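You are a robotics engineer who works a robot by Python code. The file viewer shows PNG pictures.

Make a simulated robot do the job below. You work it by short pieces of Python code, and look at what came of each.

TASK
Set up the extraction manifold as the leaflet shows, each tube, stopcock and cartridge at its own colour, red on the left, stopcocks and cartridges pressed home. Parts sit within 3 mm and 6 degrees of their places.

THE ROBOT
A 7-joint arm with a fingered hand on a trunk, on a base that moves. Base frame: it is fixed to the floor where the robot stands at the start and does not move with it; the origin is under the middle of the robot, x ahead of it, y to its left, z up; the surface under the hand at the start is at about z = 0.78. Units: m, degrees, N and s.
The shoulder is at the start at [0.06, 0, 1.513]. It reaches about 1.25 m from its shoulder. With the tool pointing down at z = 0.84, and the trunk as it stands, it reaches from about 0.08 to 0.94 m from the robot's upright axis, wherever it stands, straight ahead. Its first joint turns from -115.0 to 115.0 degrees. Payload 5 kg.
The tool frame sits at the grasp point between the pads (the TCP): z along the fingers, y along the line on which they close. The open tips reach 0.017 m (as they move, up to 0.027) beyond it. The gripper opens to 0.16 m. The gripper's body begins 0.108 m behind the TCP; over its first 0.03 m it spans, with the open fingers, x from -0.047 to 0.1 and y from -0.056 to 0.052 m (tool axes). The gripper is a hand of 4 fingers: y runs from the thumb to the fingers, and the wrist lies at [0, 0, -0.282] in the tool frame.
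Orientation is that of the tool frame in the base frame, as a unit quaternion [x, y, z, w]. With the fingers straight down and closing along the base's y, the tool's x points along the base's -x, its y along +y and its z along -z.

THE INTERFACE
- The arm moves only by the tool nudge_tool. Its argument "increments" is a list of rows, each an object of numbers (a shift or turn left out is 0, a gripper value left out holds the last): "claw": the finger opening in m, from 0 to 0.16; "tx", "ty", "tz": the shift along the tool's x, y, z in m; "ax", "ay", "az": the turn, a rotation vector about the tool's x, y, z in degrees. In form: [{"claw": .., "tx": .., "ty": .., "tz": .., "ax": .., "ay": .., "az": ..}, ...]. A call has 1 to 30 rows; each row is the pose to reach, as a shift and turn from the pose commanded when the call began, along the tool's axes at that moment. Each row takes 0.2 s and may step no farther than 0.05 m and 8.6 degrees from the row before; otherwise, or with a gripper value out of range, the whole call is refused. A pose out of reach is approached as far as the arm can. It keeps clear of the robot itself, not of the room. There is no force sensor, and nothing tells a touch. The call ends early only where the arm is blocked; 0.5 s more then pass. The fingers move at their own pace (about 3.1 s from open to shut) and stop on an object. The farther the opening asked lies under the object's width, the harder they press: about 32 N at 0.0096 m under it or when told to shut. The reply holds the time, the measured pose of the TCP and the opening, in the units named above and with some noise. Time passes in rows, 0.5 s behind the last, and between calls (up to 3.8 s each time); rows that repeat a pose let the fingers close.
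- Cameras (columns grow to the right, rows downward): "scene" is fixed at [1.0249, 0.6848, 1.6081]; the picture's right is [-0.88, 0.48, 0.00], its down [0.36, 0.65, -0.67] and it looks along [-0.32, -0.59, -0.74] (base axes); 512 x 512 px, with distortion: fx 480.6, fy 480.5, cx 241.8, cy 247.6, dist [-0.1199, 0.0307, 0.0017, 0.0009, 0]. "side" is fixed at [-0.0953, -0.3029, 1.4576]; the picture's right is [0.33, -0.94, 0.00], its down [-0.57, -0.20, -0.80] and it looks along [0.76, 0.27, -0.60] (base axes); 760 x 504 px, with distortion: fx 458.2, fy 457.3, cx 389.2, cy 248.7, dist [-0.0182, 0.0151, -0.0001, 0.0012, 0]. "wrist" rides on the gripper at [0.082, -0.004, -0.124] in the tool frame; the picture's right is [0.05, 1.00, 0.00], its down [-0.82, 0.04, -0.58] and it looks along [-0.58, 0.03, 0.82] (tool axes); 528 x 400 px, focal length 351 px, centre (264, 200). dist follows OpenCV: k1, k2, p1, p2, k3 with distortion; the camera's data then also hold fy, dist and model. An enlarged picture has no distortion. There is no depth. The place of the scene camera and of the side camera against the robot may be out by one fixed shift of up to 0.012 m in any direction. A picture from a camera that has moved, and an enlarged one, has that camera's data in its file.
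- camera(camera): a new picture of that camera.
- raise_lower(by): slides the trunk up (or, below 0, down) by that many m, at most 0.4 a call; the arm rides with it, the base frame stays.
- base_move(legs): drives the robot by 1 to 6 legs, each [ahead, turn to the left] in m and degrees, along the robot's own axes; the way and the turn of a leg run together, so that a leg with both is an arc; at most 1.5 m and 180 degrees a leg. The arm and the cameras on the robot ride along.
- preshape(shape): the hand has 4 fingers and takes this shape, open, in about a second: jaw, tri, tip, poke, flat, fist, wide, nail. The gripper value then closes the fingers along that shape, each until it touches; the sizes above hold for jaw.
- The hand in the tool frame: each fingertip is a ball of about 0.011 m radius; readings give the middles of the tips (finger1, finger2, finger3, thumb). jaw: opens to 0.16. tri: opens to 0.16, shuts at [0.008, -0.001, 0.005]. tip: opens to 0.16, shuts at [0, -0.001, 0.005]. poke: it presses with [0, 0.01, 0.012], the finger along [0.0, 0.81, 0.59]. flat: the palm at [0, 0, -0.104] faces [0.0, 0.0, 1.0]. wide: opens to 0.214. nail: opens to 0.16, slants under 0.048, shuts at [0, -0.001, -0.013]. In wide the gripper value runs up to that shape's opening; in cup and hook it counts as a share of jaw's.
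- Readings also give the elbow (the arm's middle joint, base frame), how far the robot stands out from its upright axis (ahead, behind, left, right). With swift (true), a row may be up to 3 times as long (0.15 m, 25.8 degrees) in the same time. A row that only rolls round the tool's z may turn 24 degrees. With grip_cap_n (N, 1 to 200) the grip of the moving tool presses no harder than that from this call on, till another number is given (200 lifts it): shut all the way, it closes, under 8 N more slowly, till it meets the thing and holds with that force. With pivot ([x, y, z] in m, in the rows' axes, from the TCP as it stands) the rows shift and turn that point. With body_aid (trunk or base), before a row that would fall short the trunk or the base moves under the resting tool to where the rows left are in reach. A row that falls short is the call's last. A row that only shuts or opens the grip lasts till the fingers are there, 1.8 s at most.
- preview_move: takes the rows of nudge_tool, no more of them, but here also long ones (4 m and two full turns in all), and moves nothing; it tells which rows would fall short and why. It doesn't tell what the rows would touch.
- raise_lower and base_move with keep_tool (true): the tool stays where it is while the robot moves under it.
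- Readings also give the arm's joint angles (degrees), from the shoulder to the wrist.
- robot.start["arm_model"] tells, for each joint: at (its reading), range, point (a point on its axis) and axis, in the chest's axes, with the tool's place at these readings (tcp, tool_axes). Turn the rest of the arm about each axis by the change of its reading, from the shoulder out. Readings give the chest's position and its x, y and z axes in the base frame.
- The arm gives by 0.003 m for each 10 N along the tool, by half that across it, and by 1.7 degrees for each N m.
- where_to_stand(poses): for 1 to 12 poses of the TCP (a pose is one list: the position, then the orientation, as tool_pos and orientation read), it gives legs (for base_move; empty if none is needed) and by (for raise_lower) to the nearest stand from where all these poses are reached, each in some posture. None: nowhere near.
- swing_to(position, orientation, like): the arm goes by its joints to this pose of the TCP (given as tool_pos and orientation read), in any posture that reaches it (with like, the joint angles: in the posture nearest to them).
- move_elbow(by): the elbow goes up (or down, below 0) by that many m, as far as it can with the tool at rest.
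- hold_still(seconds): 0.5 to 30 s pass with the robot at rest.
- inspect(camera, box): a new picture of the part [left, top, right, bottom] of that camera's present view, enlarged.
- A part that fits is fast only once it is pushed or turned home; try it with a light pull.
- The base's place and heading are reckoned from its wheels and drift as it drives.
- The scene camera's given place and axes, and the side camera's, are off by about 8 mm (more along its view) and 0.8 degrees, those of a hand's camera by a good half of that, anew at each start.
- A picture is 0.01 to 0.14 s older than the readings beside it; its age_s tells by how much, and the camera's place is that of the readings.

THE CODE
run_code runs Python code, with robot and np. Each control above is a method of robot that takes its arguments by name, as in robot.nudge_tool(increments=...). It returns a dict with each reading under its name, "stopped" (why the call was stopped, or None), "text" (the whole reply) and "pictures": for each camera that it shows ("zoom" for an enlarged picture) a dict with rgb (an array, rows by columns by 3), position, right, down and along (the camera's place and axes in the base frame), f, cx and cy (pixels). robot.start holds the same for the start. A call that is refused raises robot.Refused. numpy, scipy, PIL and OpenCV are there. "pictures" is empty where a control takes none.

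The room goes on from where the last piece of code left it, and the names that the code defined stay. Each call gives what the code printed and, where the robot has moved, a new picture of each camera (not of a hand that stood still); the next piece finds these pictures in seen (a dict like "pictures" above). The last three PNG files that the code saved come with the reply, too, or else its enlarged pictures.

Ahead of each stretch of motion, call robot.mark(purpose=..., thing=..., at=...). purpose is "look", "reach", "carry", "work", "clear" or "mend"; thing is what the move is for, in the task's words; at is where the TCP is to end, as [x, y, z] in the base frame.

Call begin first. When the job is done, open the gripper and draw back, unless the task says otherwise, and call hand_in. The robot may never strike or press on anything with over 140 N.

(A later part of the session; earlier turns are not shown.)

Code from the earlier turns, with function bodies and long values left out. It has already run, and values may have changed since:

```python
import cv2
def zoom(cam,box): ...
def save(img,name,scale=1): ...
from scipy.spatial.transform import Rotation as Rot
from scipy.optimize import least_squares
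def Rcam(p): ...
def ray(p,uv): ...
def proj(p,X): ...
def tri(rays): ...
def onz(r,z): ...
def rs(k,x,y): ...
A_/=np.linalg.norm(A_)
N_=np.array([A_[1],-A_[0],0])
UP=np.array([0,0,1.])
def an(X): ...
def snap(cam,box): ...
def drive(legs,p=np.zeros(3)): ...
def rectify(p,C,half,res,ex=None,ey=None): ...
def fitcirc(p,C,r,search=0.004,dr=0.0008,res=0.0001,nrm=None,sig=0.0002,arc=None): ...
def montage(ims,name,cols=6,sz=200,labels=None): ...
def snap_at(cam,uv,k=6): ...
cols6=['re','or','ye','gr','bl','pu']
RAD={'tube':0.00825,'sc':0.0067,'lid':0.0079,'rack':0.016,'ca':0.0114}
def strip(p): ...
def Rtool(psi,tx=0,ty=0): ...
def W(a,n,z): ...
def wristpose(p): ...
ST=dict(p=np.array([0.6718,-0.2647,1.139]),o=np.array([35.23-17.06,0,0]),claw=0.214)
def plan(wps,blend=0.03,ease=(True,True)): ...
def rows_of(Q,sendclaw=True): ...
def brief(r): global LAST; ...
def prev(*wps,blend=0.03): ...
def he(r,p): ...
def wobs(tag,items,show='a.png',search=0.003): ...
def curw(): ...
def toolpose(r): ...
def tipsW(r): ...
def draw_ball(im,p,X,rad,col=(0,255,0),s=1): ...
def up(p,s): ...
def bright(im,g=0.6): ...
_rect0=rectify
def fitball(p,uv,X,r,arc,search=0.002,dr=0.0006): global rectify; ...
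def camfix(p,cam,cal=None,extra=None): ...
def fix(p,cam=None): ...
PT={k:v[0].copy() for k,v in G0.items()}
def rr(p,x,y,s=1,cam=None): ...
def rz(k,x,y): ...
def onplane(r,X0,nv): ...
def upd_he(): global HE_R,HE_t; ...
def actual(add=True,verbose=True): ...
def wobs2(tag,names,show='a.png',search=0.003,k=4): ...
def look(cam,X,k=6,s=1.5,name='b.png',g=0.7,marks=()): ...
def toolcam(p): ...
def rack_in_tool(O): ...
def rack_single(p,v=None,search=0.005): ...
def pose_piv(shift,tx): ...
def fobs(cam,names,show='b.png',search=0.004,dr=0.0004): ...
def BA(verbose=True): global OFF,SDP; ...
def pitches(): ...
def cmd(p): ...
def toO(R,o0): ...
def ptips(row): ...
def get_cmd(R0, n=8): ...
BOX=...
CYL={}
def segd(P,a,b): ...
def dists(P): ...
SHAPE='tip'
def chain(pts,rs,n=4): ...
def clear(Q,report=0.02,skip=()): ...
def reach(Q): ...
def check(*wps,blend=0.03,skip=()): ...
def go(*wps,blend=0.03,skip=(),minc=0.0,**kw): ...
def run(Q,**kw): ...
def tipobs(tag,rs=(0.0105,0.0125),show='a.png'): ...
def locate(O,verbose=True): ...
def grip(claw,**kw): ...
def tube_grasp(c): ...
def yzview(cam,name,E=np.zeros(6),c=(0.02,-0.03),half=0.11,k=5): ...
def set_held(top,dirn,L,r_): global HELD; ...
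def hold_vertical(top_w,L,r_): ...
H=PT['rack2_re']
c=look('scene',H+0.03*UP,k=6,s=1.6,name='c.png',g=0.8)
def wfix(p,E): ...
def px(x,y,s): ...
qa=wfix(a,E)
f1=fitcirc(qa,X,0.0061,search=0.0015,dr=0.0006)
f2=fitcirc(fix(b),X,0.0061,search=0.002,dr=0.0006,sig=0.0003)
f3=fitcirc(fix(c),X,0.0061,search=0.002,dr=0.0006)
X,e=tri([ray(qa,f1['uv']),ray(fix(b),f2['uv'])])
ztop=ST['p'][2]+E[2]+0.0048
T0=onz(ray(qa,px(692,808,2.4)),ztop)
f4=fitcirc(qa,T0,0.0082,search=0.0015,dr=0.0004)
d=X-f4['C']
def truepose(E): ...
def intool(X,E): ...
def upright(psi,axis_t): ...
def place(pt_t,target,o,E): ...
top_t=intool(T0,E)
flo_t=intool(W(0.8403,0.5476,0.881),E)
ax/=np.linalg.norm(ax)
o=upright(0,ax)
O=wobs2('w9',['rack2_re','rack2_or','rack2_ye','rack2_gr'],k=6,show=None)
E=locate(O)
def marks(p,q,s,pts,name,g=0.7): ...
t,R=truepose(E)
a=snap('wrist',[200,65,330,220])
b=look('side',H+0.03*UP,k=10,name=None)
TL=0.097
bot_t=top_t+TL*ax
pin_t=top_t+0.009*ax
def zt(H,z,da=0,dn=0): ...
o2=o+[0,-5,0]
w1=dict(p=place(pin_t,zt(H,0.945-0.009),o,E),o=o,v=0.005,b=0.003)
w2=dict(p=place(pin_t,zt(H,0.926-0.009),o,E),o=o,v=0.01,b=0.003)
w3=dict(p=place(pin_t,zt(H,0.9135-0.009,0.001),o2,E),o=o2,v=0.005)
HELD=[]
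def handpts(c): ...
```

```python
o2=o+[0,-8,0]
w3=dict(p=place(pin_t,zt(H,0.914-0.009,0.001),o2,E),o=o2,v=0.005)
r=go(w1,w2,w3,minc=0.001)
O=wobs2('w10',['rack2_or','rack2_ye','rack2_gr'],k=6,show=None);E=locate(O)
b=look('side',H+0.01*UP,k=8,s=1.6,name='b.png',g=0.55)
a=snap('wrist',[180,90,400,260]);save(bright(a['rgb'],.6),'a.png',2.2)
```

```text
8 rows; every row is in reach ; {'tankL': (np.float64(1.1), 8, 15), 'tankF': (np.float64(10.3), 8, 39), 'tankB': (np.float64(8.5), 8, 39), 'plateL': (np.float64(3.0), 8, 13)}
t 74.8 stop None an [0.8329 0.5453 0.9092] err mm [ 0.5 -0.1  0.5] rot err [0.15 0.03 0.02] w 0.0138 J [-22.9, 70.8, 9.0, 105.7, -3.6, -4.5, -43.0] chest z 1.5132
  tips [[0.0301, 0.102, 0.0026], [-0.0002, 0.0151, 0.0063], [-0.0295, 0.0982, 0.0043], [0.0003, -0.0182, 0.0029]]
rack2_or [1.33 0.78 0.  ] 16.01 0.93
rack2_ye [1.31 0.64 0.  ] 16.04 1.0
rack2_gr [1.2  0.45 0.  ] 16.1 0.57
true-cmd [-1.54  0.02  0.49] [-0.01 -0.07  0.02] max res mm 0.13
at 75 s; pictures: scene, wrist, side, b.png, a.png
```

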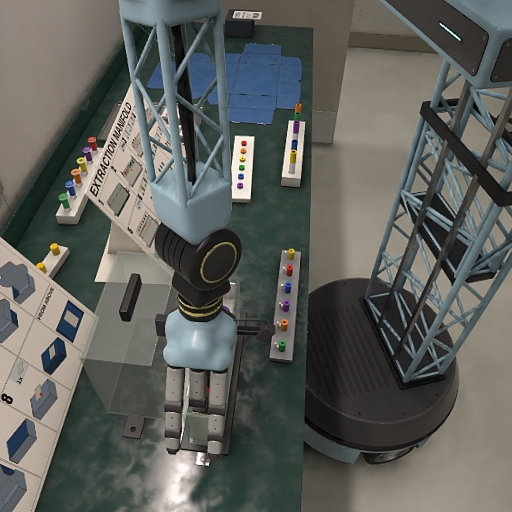

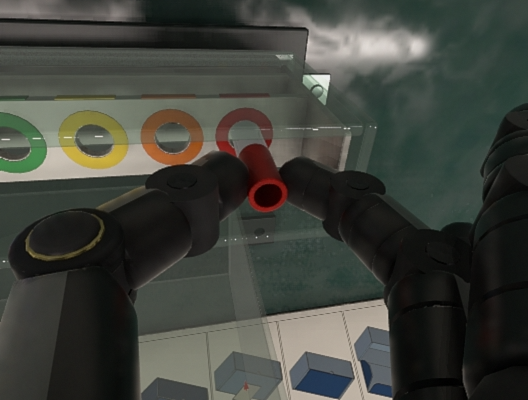

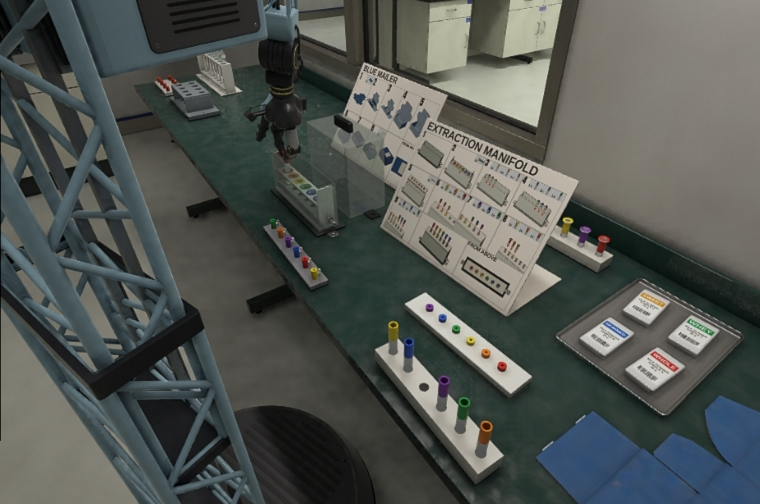

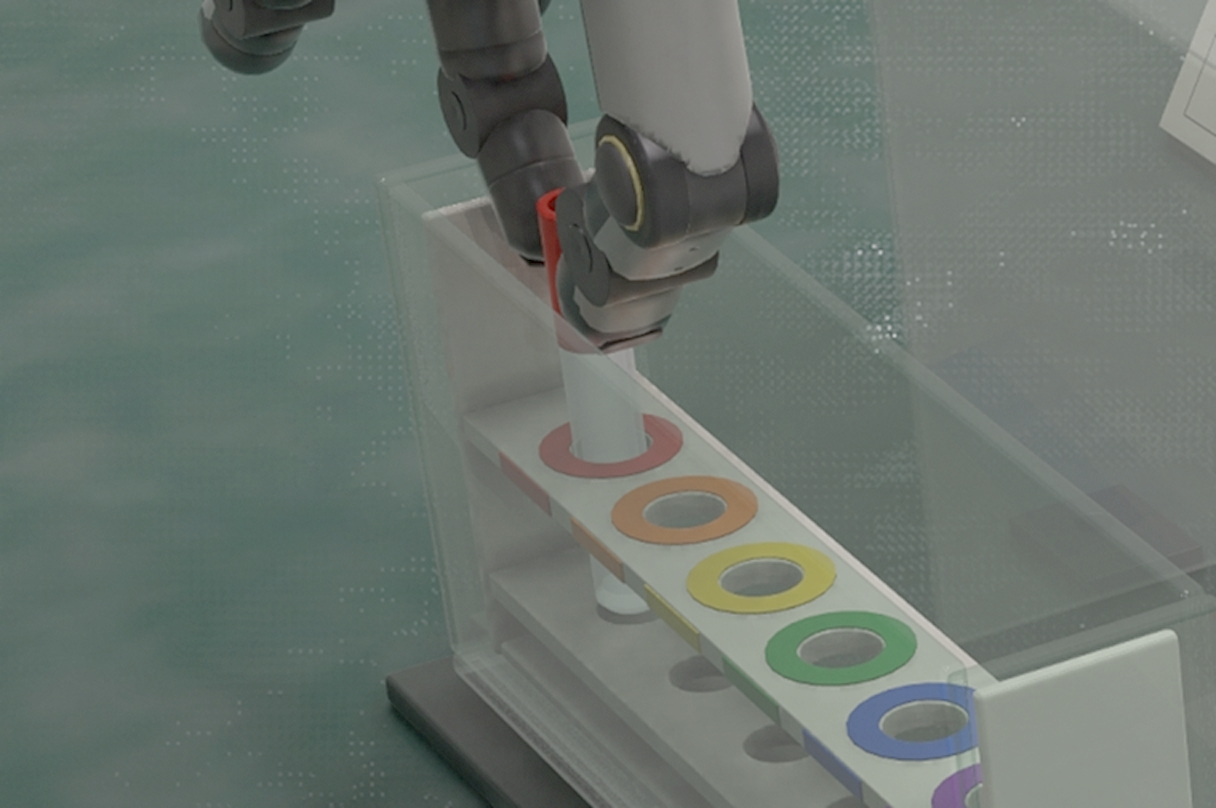

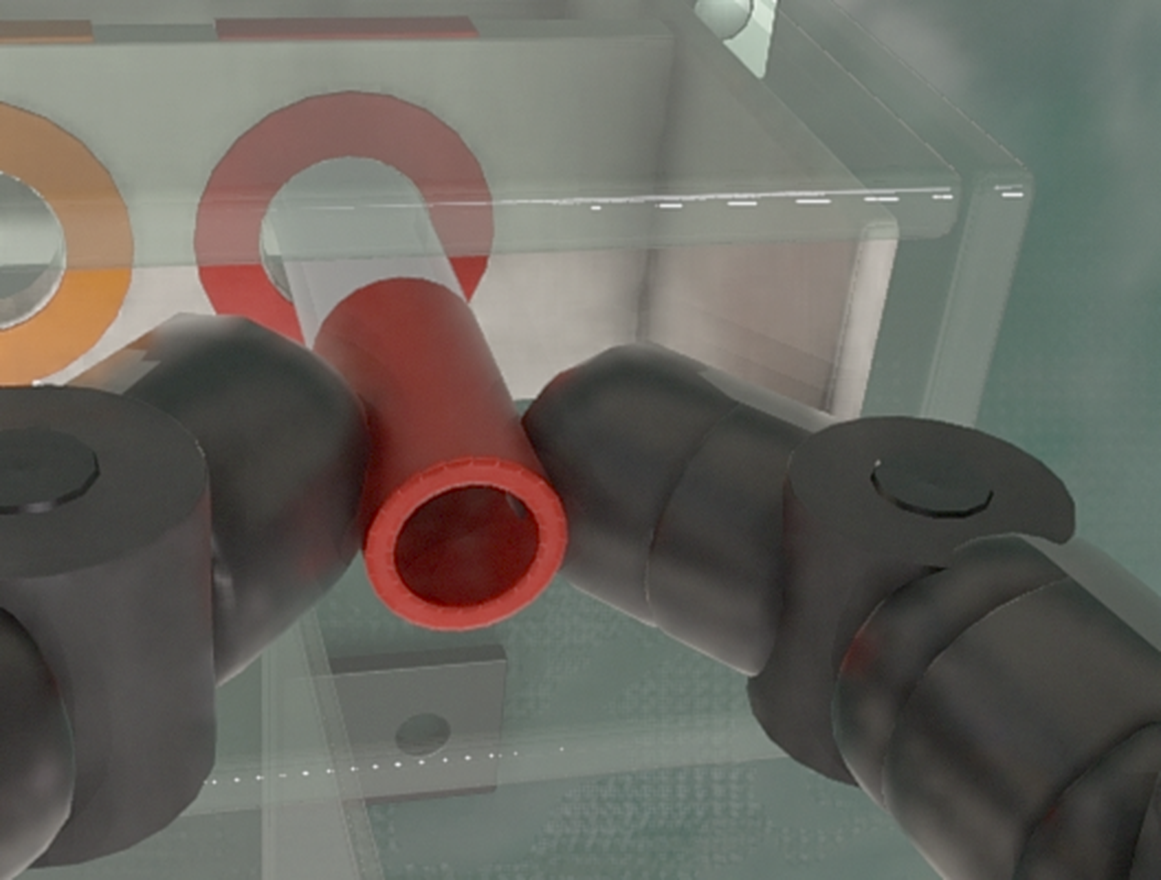

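```python
b=look('side',zt(H,0.822),k=20,s=1.5,name='b.png',g=0.55)
for nm,uv in [('or',(700,674)),('ye',(776,742))]: pass
Ob=fobs('side',['rack2_or','rack2_ye','rack2_gr'],None)
```

```text
side rack2_or [ 0.49 -0.07  0.  ] 16.19 0.82
side rack2_ye [0.55 0.   0.  ] 16.19 0.78
side rack2_gr [0.63 0.06 0.  ] 16.14 0.79
at 75 s; pictures: b.png
```

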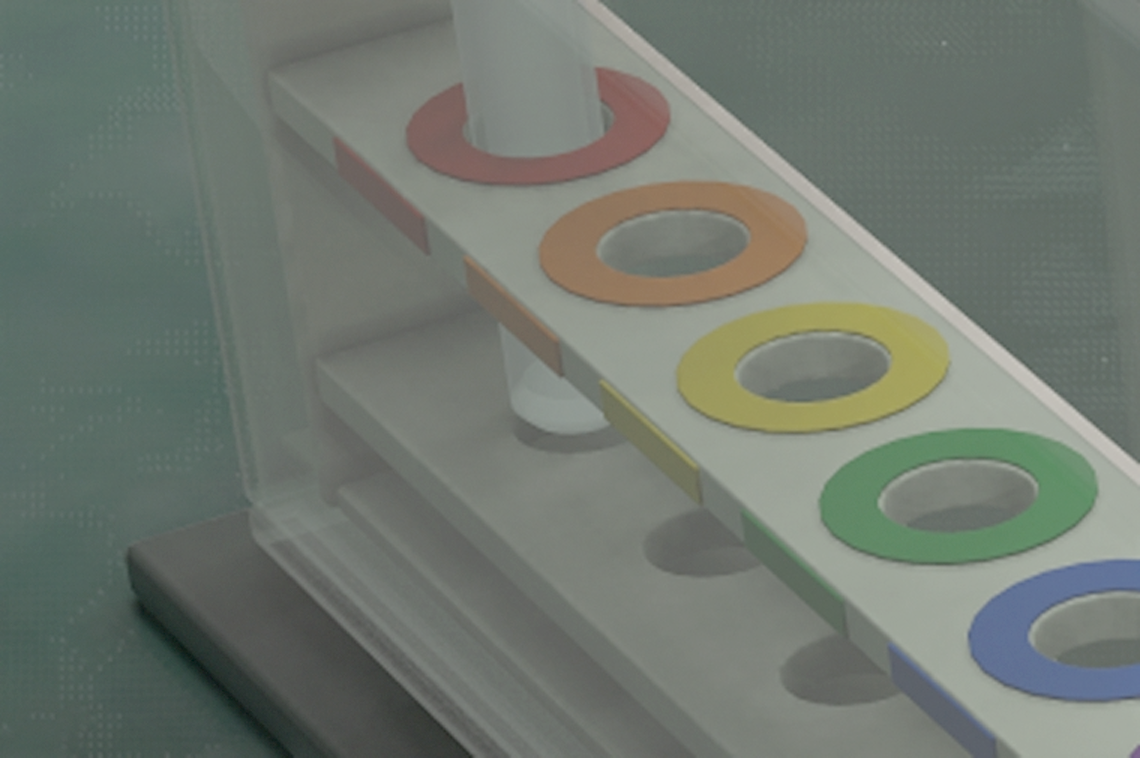

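```python
def seq(*parts):
    "join row lists and waypoint groups into one path, without moving"
    s0=dict(ST);out=[]
    try:
        for pa in parts:
            Q=plan(pa['wps'],pa.get('blend',0.03),pa.get('ease',(True,True))) if isinstance(pa,dict) else np.array(pa)
            out+=list(Q);ST.update(p=Q[-1,:3].copy(),o=Q[-1,3:6].copy(),claw=float(Q[-1,6]))
    finally: ST.update(s0)
    return np.array(out)
def goQ(Q,skip=(),minc=0.0,**kw):
    ok,tx=reach(Q);c=clear(Q,skip=skip);print(len(Q),'rows;',tx,';',{k:tuple(float(x) for x in v) for k,v in c.items()})
    if not ok or any(v[0]<minc*1e3 for v in c.values()): raise RuntimeError('check failed, nothing moved')
    return run(Q,**kw)
PIN=np.array([0,-0.0005,0.0049]);OT=np.array([0,-4.1,0])
def tube_pose(c,psi=-90):
    o=np.array([psi,OT[1],0]);return PT['tube_'+c]-0.0055*UP-Rtool(*o)@PIN,o
def to_tube(c,p0,psi=-90,side=0.0):
    g,o=tube_pose(c,psi);psi0=ST['o'][0]
    return [dict(p=p0*[1,1,0]+W(-0.004,0,0.955),v=0.03,b=0.02),dict(p=W(0.36,0.565,0.965),o=[(psi0+psi)/2,OT[1],0],claw=0.03,b=0.12),dict(p=g+W(0,0,0.05),o=o,b=0.03),dict(p=g,v=0.02)]
robot.mark(purpose='clear',thing='red tube',at=zt(H,0.955).tolist())
p0=ST['p'].copy();o0=ST['o'].copy()
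Q=seq([np.r_[p0+0.0008*UP,o0,0.021],np.r_[p0+W(-0.0005,0,0.002),o0,0.0211]])
goQ(Q,minc=-0.002)
b=look('side',H+0.0*UP,k=8,s=1.6,name='b.png',g=0.55)
```

```text
2 rows; every row is in reach ; {'tankL': (0.0, 1.0, 14.0), 'tankF': (10.3, 1.0, 39.0), 'tankB': (8.5, 1.0, 39.0), 'plateL': (1.4, 1.0, 13.0)}
t 76.6 stop None an [0.8307 0.5466 0.911 ] err mm [-1.2  1.2  0.3] rot err [0.19 0.14 0.02] w 0.0199 J [-22.7, 70.7, 9.2, 105.9, -3.7, -4.6, -43.0] chest z 1.5132
  tips [[0.0299, 0.1145, -0.0054], [-0.0003, 0.0207, 0.0072], [-0.0301, 0.1189, -0.0087], [0.0005, -0.0234, 0.0045]]
at 77 s; pictures: scene, wrist, side, b.png
```

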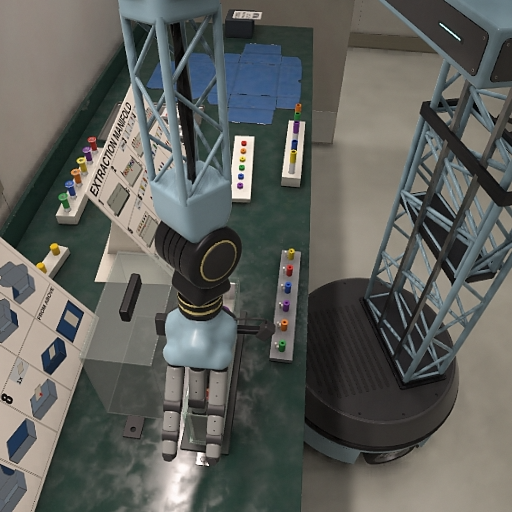

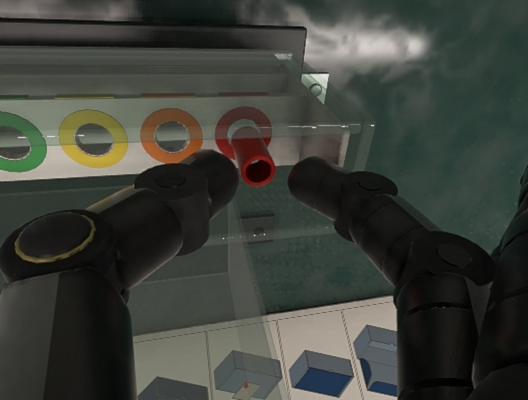

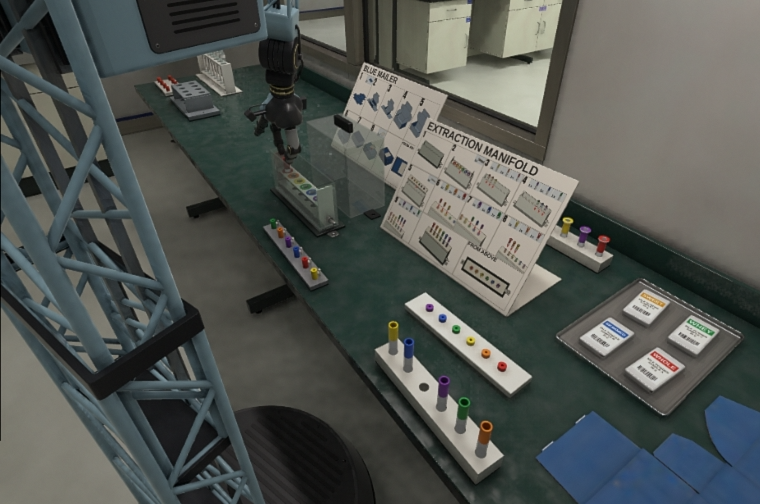

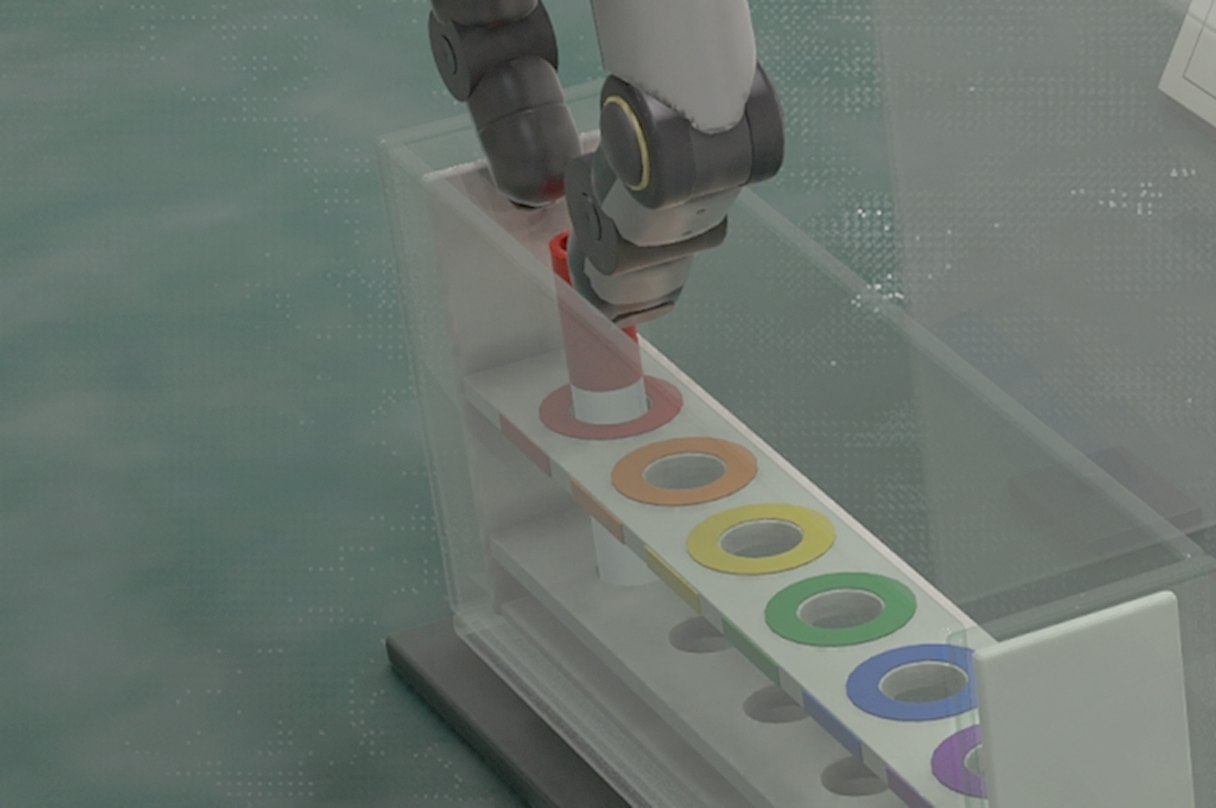

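```python
robot.mark(purpose='reach',thing='orange tube',at=tube_pose('or')[0].tolist())
CYL['in_re']=(an(zt(H,0.896)),0.0083,0.09)
r=go(*to_tube('or',ST['p'].copy()),minc=0.001)
def tubes_left(): return [k for k in CYL if k.startswith('tube_')]
def look_tubes(extra=('lid_ye','lid_or','lid_re')):
    O=wobs2('x',tubes_left()+list(extra),k=6,show='a.png');O=[o for o in O if o['inl']>0.7];return locate(O),O
E,O=look_tubes()
```

```text
26 rows; every row is in reach ; {'cover': (np.float64(-7.3), 9, 0), 'tankL': (np.float64(4.2), 1, 14), 'tankF': (np.float64(10.8), 1, 38), 'tankB': (np.float64(9.0), 1, 38), 'plateL': (np.float64(5.3), 1, 12), 'tube_or': (np.float64(5.1), 26, 12), 'in_re': (np.float64(5.2), 1, 36)}
Traceback (most recent call last):
  File "code61", line 4, in <module>
    r=go(*to_tube('or',ST['p'].copy()),minc=0.001)
  File "code48", line 53, in go
    if not ok or any(v[0]<minc*1e3 for v in c.values()): raise RuntimeError('check failed, nothing moved')
                                                         ^^^^^^^^^^^^^^^^^^^^^^^^^^^^^^^^^^^^^^^^^^^^^^^^^
RuntimeError: check failed, nothing moved
at 77 s; pictures: scene, wrist, side
```

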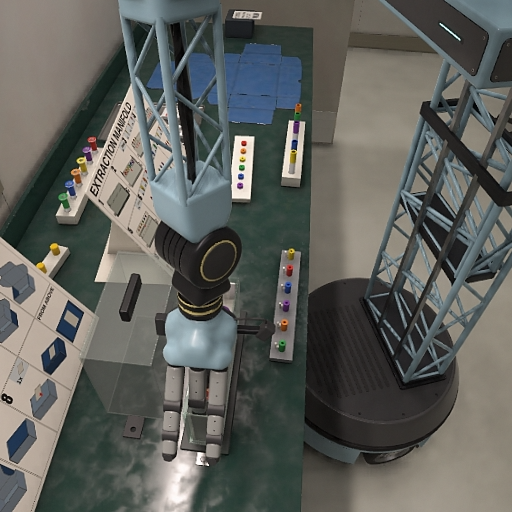

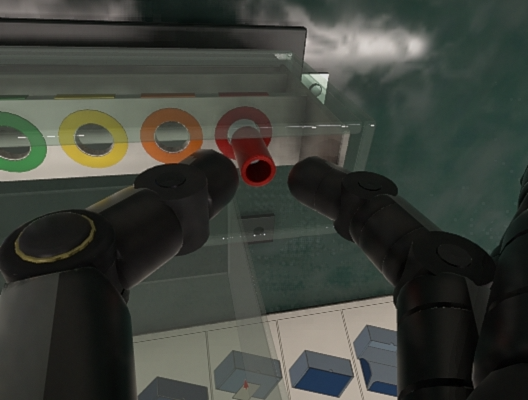

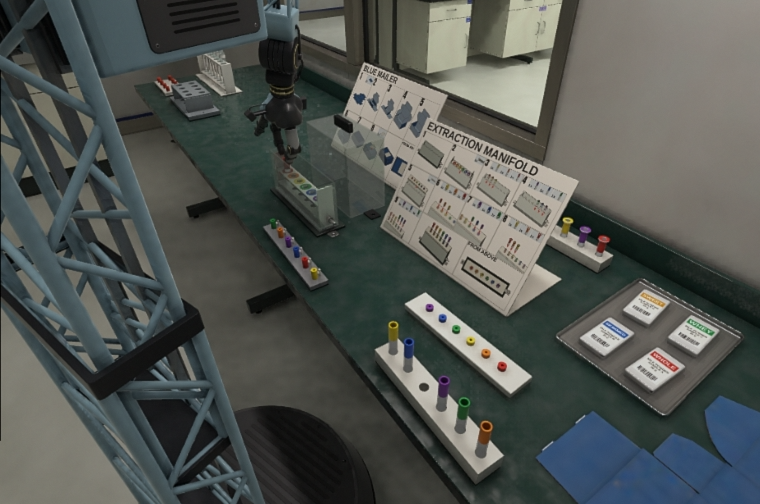

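```python
def to_tube(c,p0,psi=-45):
    g,o=tube_pose(c,psi);psi0=ST['o'][0]
    return [dict(p=p0*[1,1,0]+W(-0.004,0,0.952),v=0.03,b=0.02),dict(p=W(0.55,0.53,0.96),o=[psi0,OT[1],0],claw=0.03,b=0.05),dict(p=W(0.33,0.535,0.95),o=[(psi0+psi)/2,OT[1],0],b=0.12),dict(p=g+W(0,0,0.05),o=o,b=0.03),dict(p=g,v=0.02)]
def tubes_left(): return [k for k in CYL if k.startswith('tube_')]
def look_tubes(extra=('lid_ye','lid_or','lid_re')):
    O=wobs2('x',tubes_left()+list(extra),k=6,show='a.png');O=[o for o in O if o['inl']>0.7];return locate(O),O
r=go(*to_tube('or',ST['p'].copy()),minc=0.001)
E,O=look_tubes()
```

```text
25 rows; every row is in reach ; {'tankL': (np.float64(4.3), 1, 14), 'tankF': (np.float64(10.8), 1, 38), 'tankB': (np.float64(9.0), 1, 38), 'plateL': (np.float64(5.4), 1, 12), 'tube_or': (np.float64(5.4), 25, 12), 'tube_gr': (np.float64(12.1), 25, 14), 'in_re': (np.float64(5.3), 1, 36)}
t 82.7 stop None an [-0.0808  0.4153  0.882 ] err mm [0.9 0.7 0.7] rot err [ 0.11  0.08 -0.02] w 0.0267 J [76.6, 72.0, -5.0, 112.3, -71.1, -9.1, -34.4] chest z 1.5114
  tips [[0.0303, 0.1256, -0.0149], [-0.0003, 0.0254, 0.0068], [-0.0306, 0.1247, -0.0158], [-0.0002, -0.0274, 0.004]]
tube_or [0.52 0.25 0.  ] 8.27 0.92
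tube_gr [0.79 0.18 0.  ] 8.23 0.96
tube_pu [1.09 0.47 0.  ] 8.17 0.68
lid_re [0.55 1.04 0.  ] 7.8 0.82
true-cmd [0.51 1.17 1.21] [0.2  0.03 0.08] max res mm 0.21
at 83 s; pictures: scene, wrist, side, a.png
```

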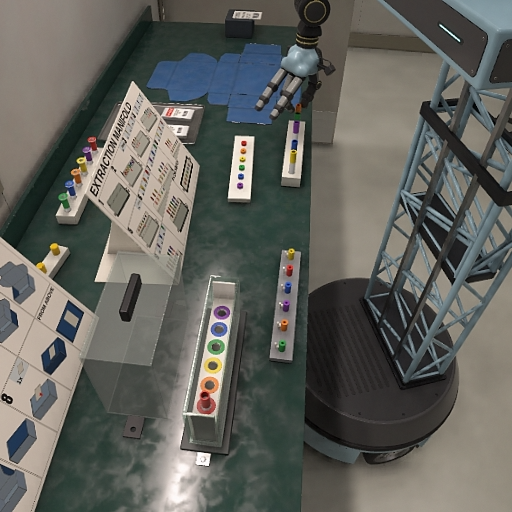

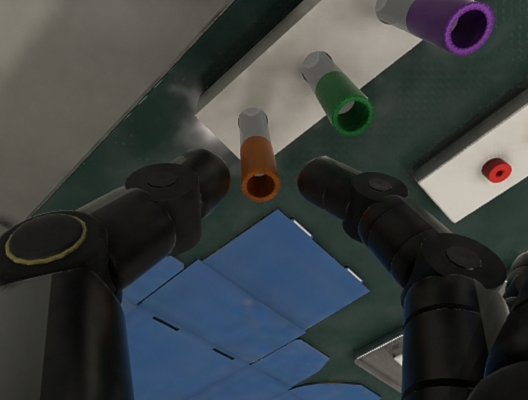

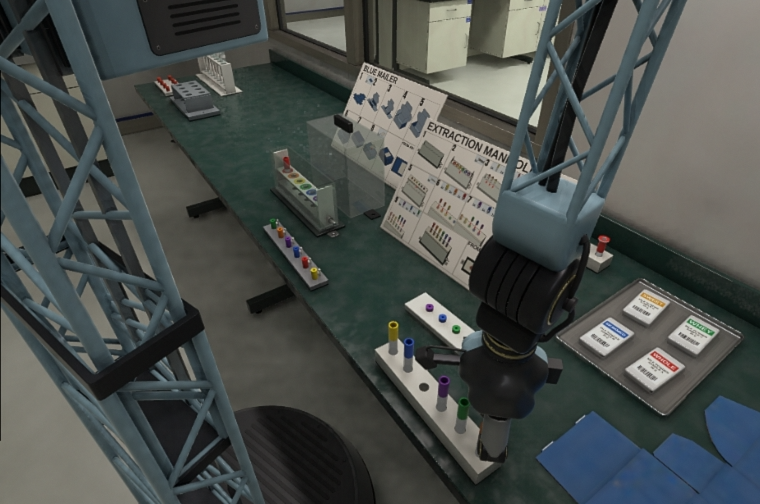

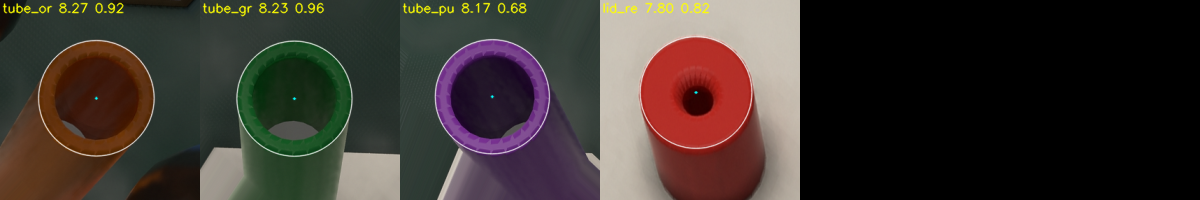

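```python
RAD['in']=0.00825
def measure_seated(c,z=0.896):
    nm='in_'+c;PT[nm]=zt(PT['rack2_'+c],z);rs_=[]
    for cam in('scene','side'):
        o=fobs(cam,[nm],None,search=0.005,dr=0.0002)[0];rs_.append(ray(fix(o['p'],cam),o['uv']))
    X,e=tri(rs_);print(nm,an(X),'off hole mm',np.round(an(X-PT['rack2_'+c])*1e3,1),'gap',round(e[0]*2e3,2));return X
measure_seated('re')
_=fobs('scene',['rack2_ye','rack2_gr','rack2_bl','rack2_pu'],None)
g,o=tube_pose('or',-45)
robot.mark(purpose='reach',thing='orange tube',at=g.tolist())
q=np.r_[g-E[:3],o,0.024]
r=run([q,np.r_[q[:6],0.0115]],grip_cap_n=8)
```

```text
scene in_re [ 0.45 -0.09  0.  ] 8.0 0.79
side in_re [ 0.49 -0.06  0.  ] 8.22 0.57
in_re [0.832 0.546 0.896] off hole mm [ 0.5 -0.1 40. ] gap 0.02
scene rack2_ye [ 0.66 -0.12  0.  ] 16.09 1.0
scene rack2_gr [ 0.64 -0.14  0.  ] 16.05 1.0
scene rack2_bl [0.51 0.   0.  ] 16.02 1.0
scene rack2_pu [ 0.62 -0.07  0.  ] 16.03 1.0
t 84.6 stop None an [-0.0822  0.4143  0.8815] err mm [0.1 0.8 1.4] rot err [ 0.11  0.08 -0.02] w 0.0143 J [76.6, 72.2, -5.3, 112.2, -70.9, -9.4, -34.6] chest z 1.5114
  tips [[0.0297, 0.1101, -0.0035], [-0.0005, 0.0153, 0.0049], [-0.0302, 0.1092, -0.0018], [-0.0003, -0.0185, 0.0039]]
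at 85 s; pictures: scene, wrist, side, 389_zoom.png, 390_zoom.png, 391_zoom.png
```

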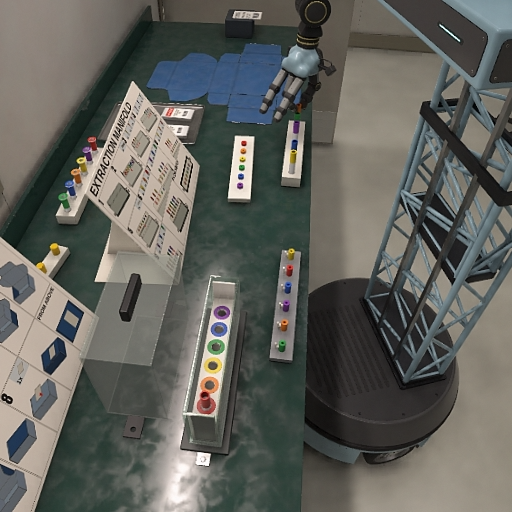

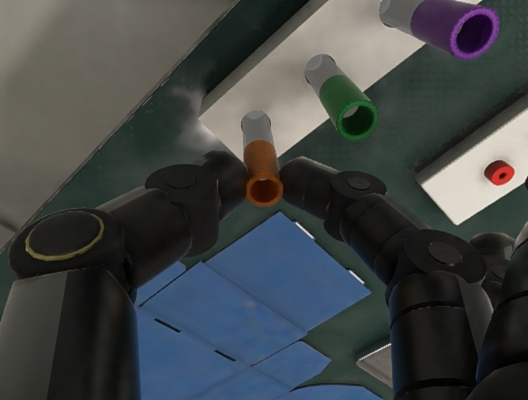

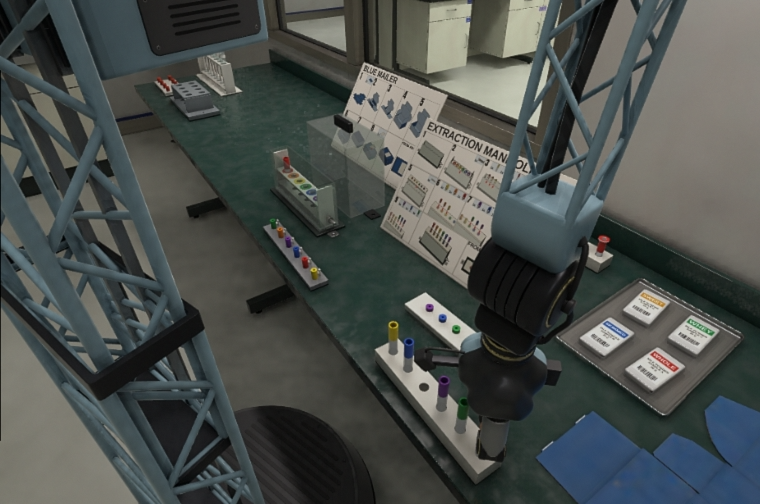

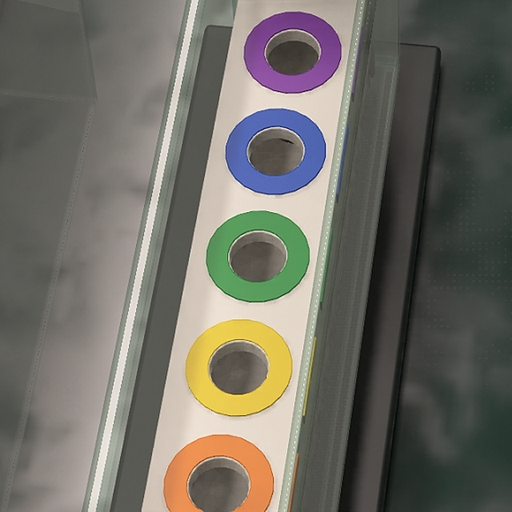

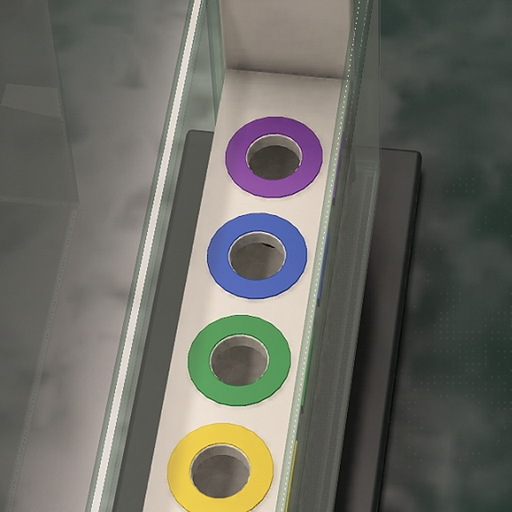

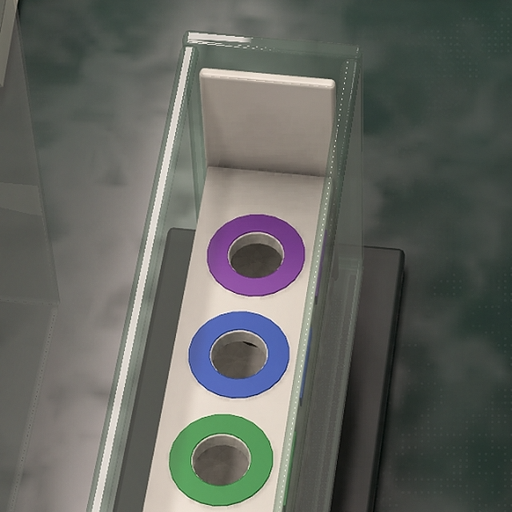

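```python
for c in cols6: PT['rack3_'+c]=PT['rack2_'+c]+W(0.0006,-0.0001,0)
def quiet(f,*a,**k):
    import io,contextlib
    with contextlib.redirect_stdout(io.StringIO()): return f(*a,**k)
def held_tube_top(z_t,guess=(0,0)):
    "top circle of the held tube in the tool frame, given its tool z"
    global rectify
    p=snap('wrist',[215,140,315,240]);q=toolcam(p);axn=np.array([0,-0.0715,0.9974]);ex=np.array([1.,0,0]);ey=np.cross(axn,ex)
    rectify=lambda p,C,half,res,a=None,b=None:_rect0(p,C,half,res,ex,ey)
    try: f=fitcirc(q,np.array([guess[0],guess[1],z_t]),0.0082,search=0.002,dr=0.0003)
    finally: rectify=_rect0
    return f
def carry_tube(c,psi=0):
    global top_t,bot_t,pin_t,ax,H
    CYL.pop('tube_'+c,None)
    O=[o for o in quiet(wobs2,'x',tubes_left()+['lid_ye','lid_or','lid_re','lid_gr','lid_bl'],k=6,show=None) if o['inl']>0.7]
    E=locate(O) if len(O)>=2 else np.zeros(6)
    zt_=intool(PT['tube_'+c],E)[2];f=held_tube_top(zt_);top_t=f['C'];print('top in tool',top_t,round(f['r']*1e3,2),f['inl'])
    ax=np.array([0,-0.0715,0.9974]);bot_t=top_t+TL*ax;set_held(top_t,ax,TL,0.008)
    H=PT['rack3_'+c];p0=ST['p'].copy();psi0=ST['o'][0];o=np.array([psi,OT[1],0]);tgt=place(bot_t,H+0.010*UP,o,np.zeros(6))
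    robot.mark(purpose='carry',thing=NAMES[c]+' tube',at=zt(H,0.91).tolist())
    wps=[dict(p=p0+0.045*UP,v=0.018,b=0.008),dict(p=p0+W(0.015,0.05,0.07),v=0.035,b=0.03),dict(p=W(0.36,0.565,0.99),o=[(psi0+psi)/2,OT[1],0],b=0.1),dict(p=W(0.54,0.545,1.035),o=o,b=0.06),dict(p=tgt*[1,1,0]+[0,0,1.035],b=0.025),dict(p=tgt,v=0.025)]
    return go(*wps,skip=('table','tubeholder'),minc=0.004)
NAMES=dict(re='red',ye='yellow',gr='green',bl='blue',pu='purple');NAMES['or']='orange'
def look_over_hole(c):
    global top_t,bot_t,pin_t,ax,E
    i=cols6.index(c);O=[o for o in quiet(wobs2,'x',['rack3_'+k for k in cols6[i:]],k=6,show=None) if o['inl']>0.7];print([(o['name'],round(o['inl'],2)) for o in O]);E=locate(O)
    f=held_tube_top(top_t[2],top_t[:2]);top_t=f['C'];print('top in tool',top_t,round(f['r']*1e3,2),f['inl']);bot_t=top_t+TL*ax;pin_t=top_t+0.0055*ax
    t,R=truepose(E);print('pred bottom-hole mm',np.round(an(t+R@bot_t-H)*1e3,2))
    global a,b
    a=snap('wrist',[200,65,330,220]);ia=marks(a,wfix(a,E),2.4,[(t+R@(top_t+0.0934*ax),0.0062,(0,255,0)),(t+R@top_t,0.0082,(0,255,0))],None)
    b=look('side',H+0.02*UP,k=14,name=None);ib=marks(b,fix(b),1.9,[(t+R@(bot_t-0.0015*ax),0.008,(0,255,0))],None,.6)
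    save(np.hstack([ia[:955,350:900],ib[:955,400:1050]]),'a.png')
r=carry_tube('or');look_over_hole('or')
```

```text
true-cmd [0.64 0.52 0.92] [0.2  0.14 0.1 ] max res mm 0.09
top in tool [-0.001   0.0002 -0.0008] 8.24 0.7916666666666666
28 rows; every row is in reach ; {'tankR': (np.float64(19.1), 21, 61), 'tankF': (np.float64(16.1), 26, 61), 'tankB': (np.float64(13.9), 26, 61), 'tube_gr': (np.float64(13.4), 1, 14)}
t 90.8 stop None an [0.7954 0.5438 0.9626] err mm [ 1.3 -0.8  0.4] rot err [-0.2   0.17 -0.2 ] w 0.0132 J [-28.4, 63.4, 3.5, 110.4, -8.9, 3.0, -33.0] chest z 1.5116
  tips [[0.0299, 0.0949, 0.0057], [0.0004, 0.0169, 0.006], [-0.0308, 0.0946, 0.0055], [0.0001, -0.0173, 0.0047]]
[('rack3_or', np.float64(0.85)), ('rack3_ye', np.float64(0.97)), ('rack3_gr', np.float64(1.0)), ('rack3_bl', np.float64(1.0))]
true-cmd [ 0.79 -2.19  0.26] [-0.08  0.05 -0.08] max res mm 0.07
top in tool [-0.001   0.0004 -0.0008] 8.27 0.7777777777777778
pred bottom-hole mm [ 1.12 -2.08 10.26]
at 91 s; pictures: scene, wrist, side, a.png
```

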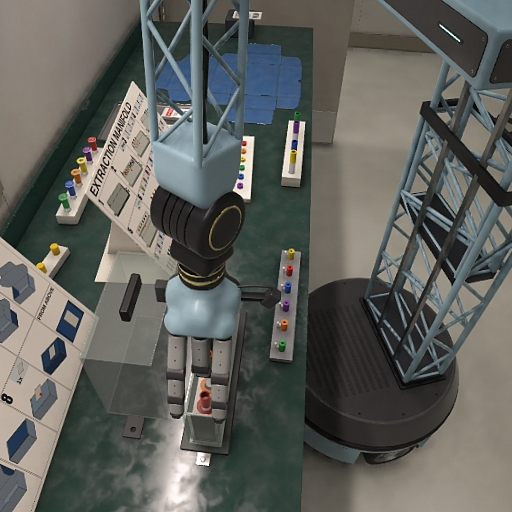

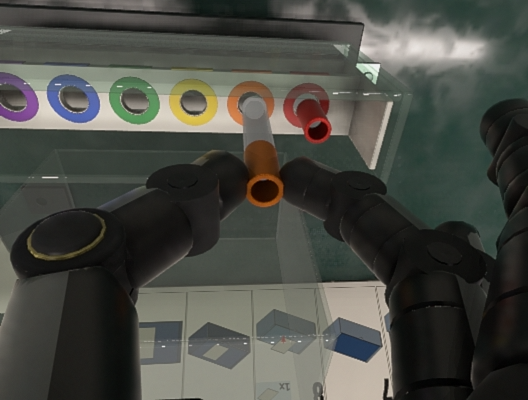

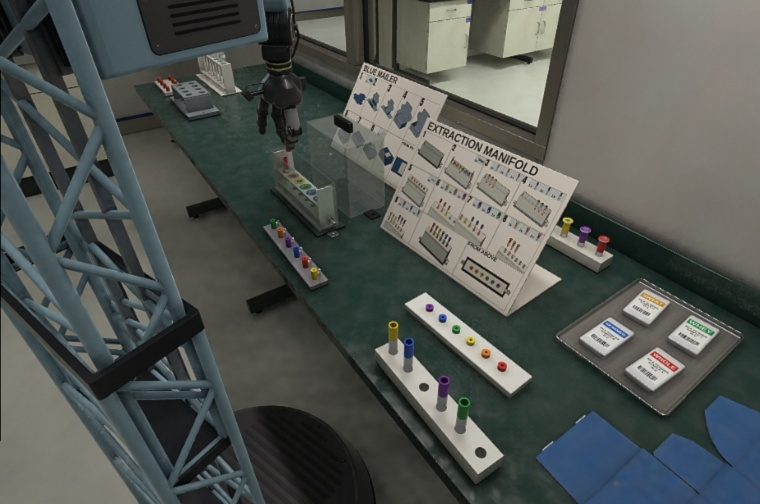

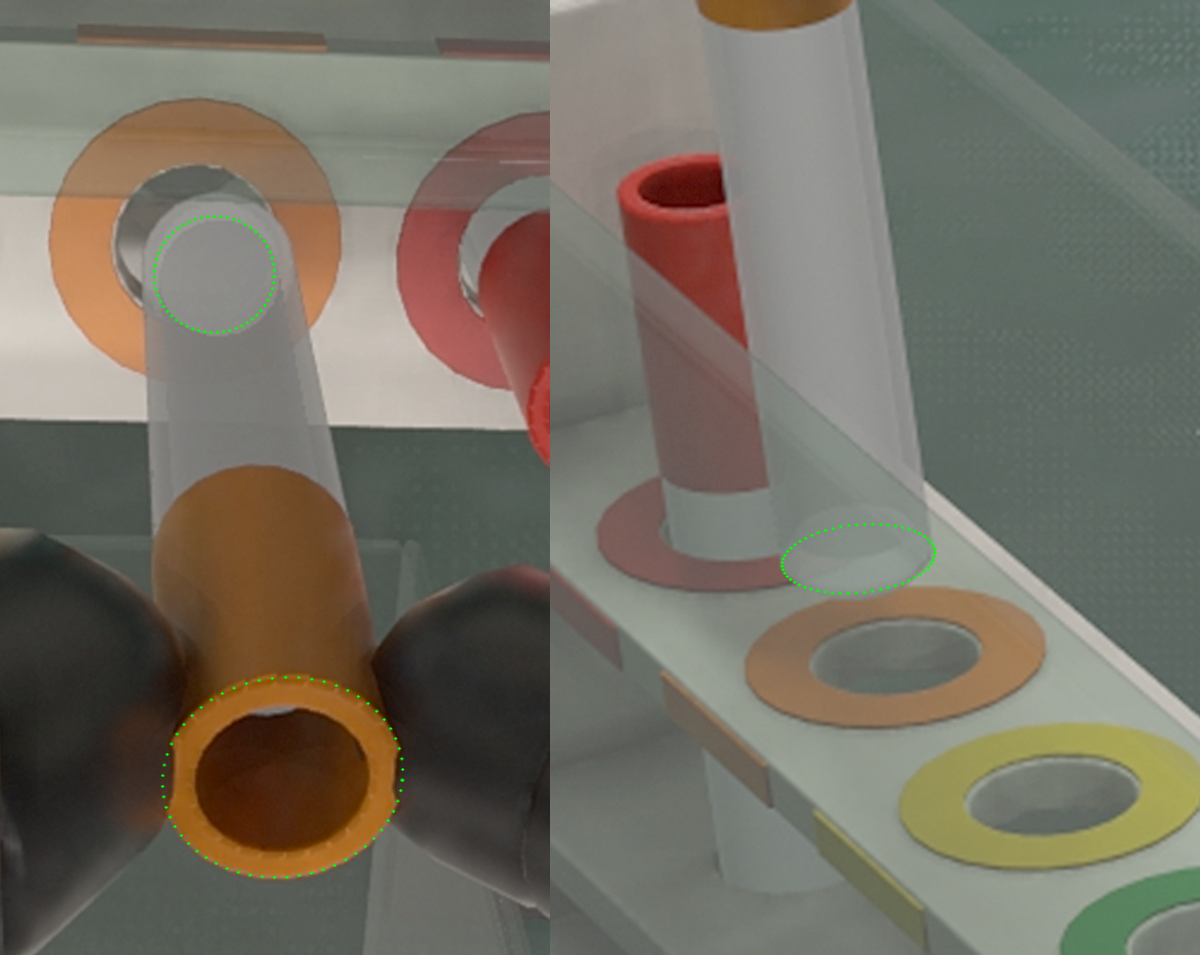

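```python
def handpts(c):
    S=[];held=c<0.0125;h=(0.0125 if held else c)/2;k=max(0,1-h/0.08)
    sy=min(LAST['fingertips'][0][1],LAST['fingertips'][2][1],0.1) if held else min(0.123,0.1+c*0.75)
    u=(0.123-sy)/0.023
    for x in(-0.03,0,0.03):
        if x==0 or SHAPE=='jaw': S+=chain([(x,h+.009,.006),(x,h+.009+.0225*k-.007*(1-k),-.011*k-.019*(1-k)),(x,.047+h*.3,-.047),(x,.033,-.108)],[.0105,.0115,.0125,.013])
        else: S+=chain([(x,sy,-.012+u*.0152),(x,.105-.017*u,-.033+.015*u),(x,.08-.012*u,-.06+.007*u),(x,.036,-.108)],[.0105,.0115,.0125,.013])
    S+=chain([(0,-h-.0125,.0035),(0,-h-.0125-.0125*k,-.0175),(0,-.053-h*.45,-.052),(0,-.038,-.108)],[.0125,.014,.016,.016])
    for x in(-.025,.025):
        for y in(-.03,.03): S+=[[x,y,-.13,.028]]
    S+=[[.085,0,-.125,.022],[0,0,-.2,.05],[0,0,-.282,.062]]
    return np.array(S+list(HELD))
def insert_wps(ztop,tilt):
    o=ST['o'].copy();o2=o+[0,tilt,0];sg=1 if abs(o[0])<90 else -1
    return [dict(p=place(bot_t,H+0.005*UP,o,E),v=0.004,b=0.001),dict(p=place(bot_t,H-0.006*UP,o,E),v=0.005,b=0.002),dict(p=place(bot_t,H-0.022*UP,o,E),v=0.01,b=0.002),
            dict(p=place(pin_t,zt(H,ztop-0.0055,sg*0.0005*min(1,abs(tilt)/4)),o2,E),o=o2,v=0.006)]
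def depth_options(opts):
    global HELD
    HELD=[]
    for ztop,tilt in opts:
        Q=plan(insert_wps(ztop,tilt));q=Q[-1].copy();q[6]=0.02;q[2]+=0.001;Q=np.r_[Q,[q]];Q[:,:3]+=E[:3]
        print(ztop,tilt,{k:(float(v[0]),v[1],v[2]) for k,v in clear(Q,0.005).items()})
depth_options([(0.91,0),(0.912,0),(0.908,-4),(0.91,-4),(0.908,-7)])
```

```text
0.91 0 {'tankL': (-2.5, 10, 26), 'tankF': (-2.5, 10, 26), 'tankB': (-2.5, 10, 2), 'in_re': (3.4, 11, 12)}
0.912 0 {'tankL': (-1.1, 10, 26), 'tankF': (-1.1, 10, 26), 'tankB': (-1.1, 10, 2), 'in_re': (4.9, 11, 12)}
0.908 -4 {'tankL': (-0.4, 11, 25), 'tankF': (-0.4, 11, 25), 'tankB': (-0.4, 11, 1), 'in_re': (2.6, 12, 12)}
0.91 -4 {'tankL': (0.6, 10, 25), 'tankF': (0.6, 10, 25), 'tankB': (0.6, 10, 1), 'in_re': (4.1, 11, 12)}
0.908 -7 {'tankL': (1.7, 11, 25), 'tankF': (1.7, 11, 25), 'tankB': (1.7, 11, 1), 'in_re': (3.4, 12, 12)}
at 91 s; pictures: none, as the robot has not moved
```

```python
r=go(*insert_wps(0.909,-7),minc=0.0005)
def look_in(c):
    global E
    i=cols6.index(c);O=[o for o in quiet(wobs2,'x',['rack3_'+k for k in cols6[i+1:]],k=6,show=None) if o['inl']>0.7]
    if len(O)>1: E=locate(O)
    f=held_tube_top(top_t[2],top_t[:2]);print('top in tool',f['C'],round(f['r']*1e3,2),f['inl'])
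    look('side',H-0.01*UP,k=11,s=1.4,name='b.png',g=0.55)
look_in('or')
```

```text
10 rows; every row is in reach ; {'tankL': (np.float64(1.8), 10, 25), 'tankF': (np.float64(1.8), 10, 25), 'tankB': (np.float64(2.1), 10, 1), 'plateL': (np.float64(15.0), 10, 24), 'in_re': (np.float64(6.3), 10, 12)}
t 93.3 stop None an [0.7939 0.5452 0.908 ] err mm [ 1.  -1.6  0.2] rot err [0.05 0.08 0.04] w 0.0134 J [-22.1, 70.0, 7.1, 109.2, -12.2, -6.8, -35.6] chest z 1.5116
  tips [[0.0299, 0.0949, 0.0057], [0.0004, 0.0169, 0.006], [-0.0308, 0.0946, 0.0055], [0.0001, -0.0181, 0.0024]]
true-cmd [ 0.91 -0.85  0.07] [-0.05 -0.04  0.02] max res mm 0.05
top in tool [-0.0015  0.0012 -0.0008] 7.81 0.7083333333333334
at 93 s; pictures: scene, wrist, side, b.png
```

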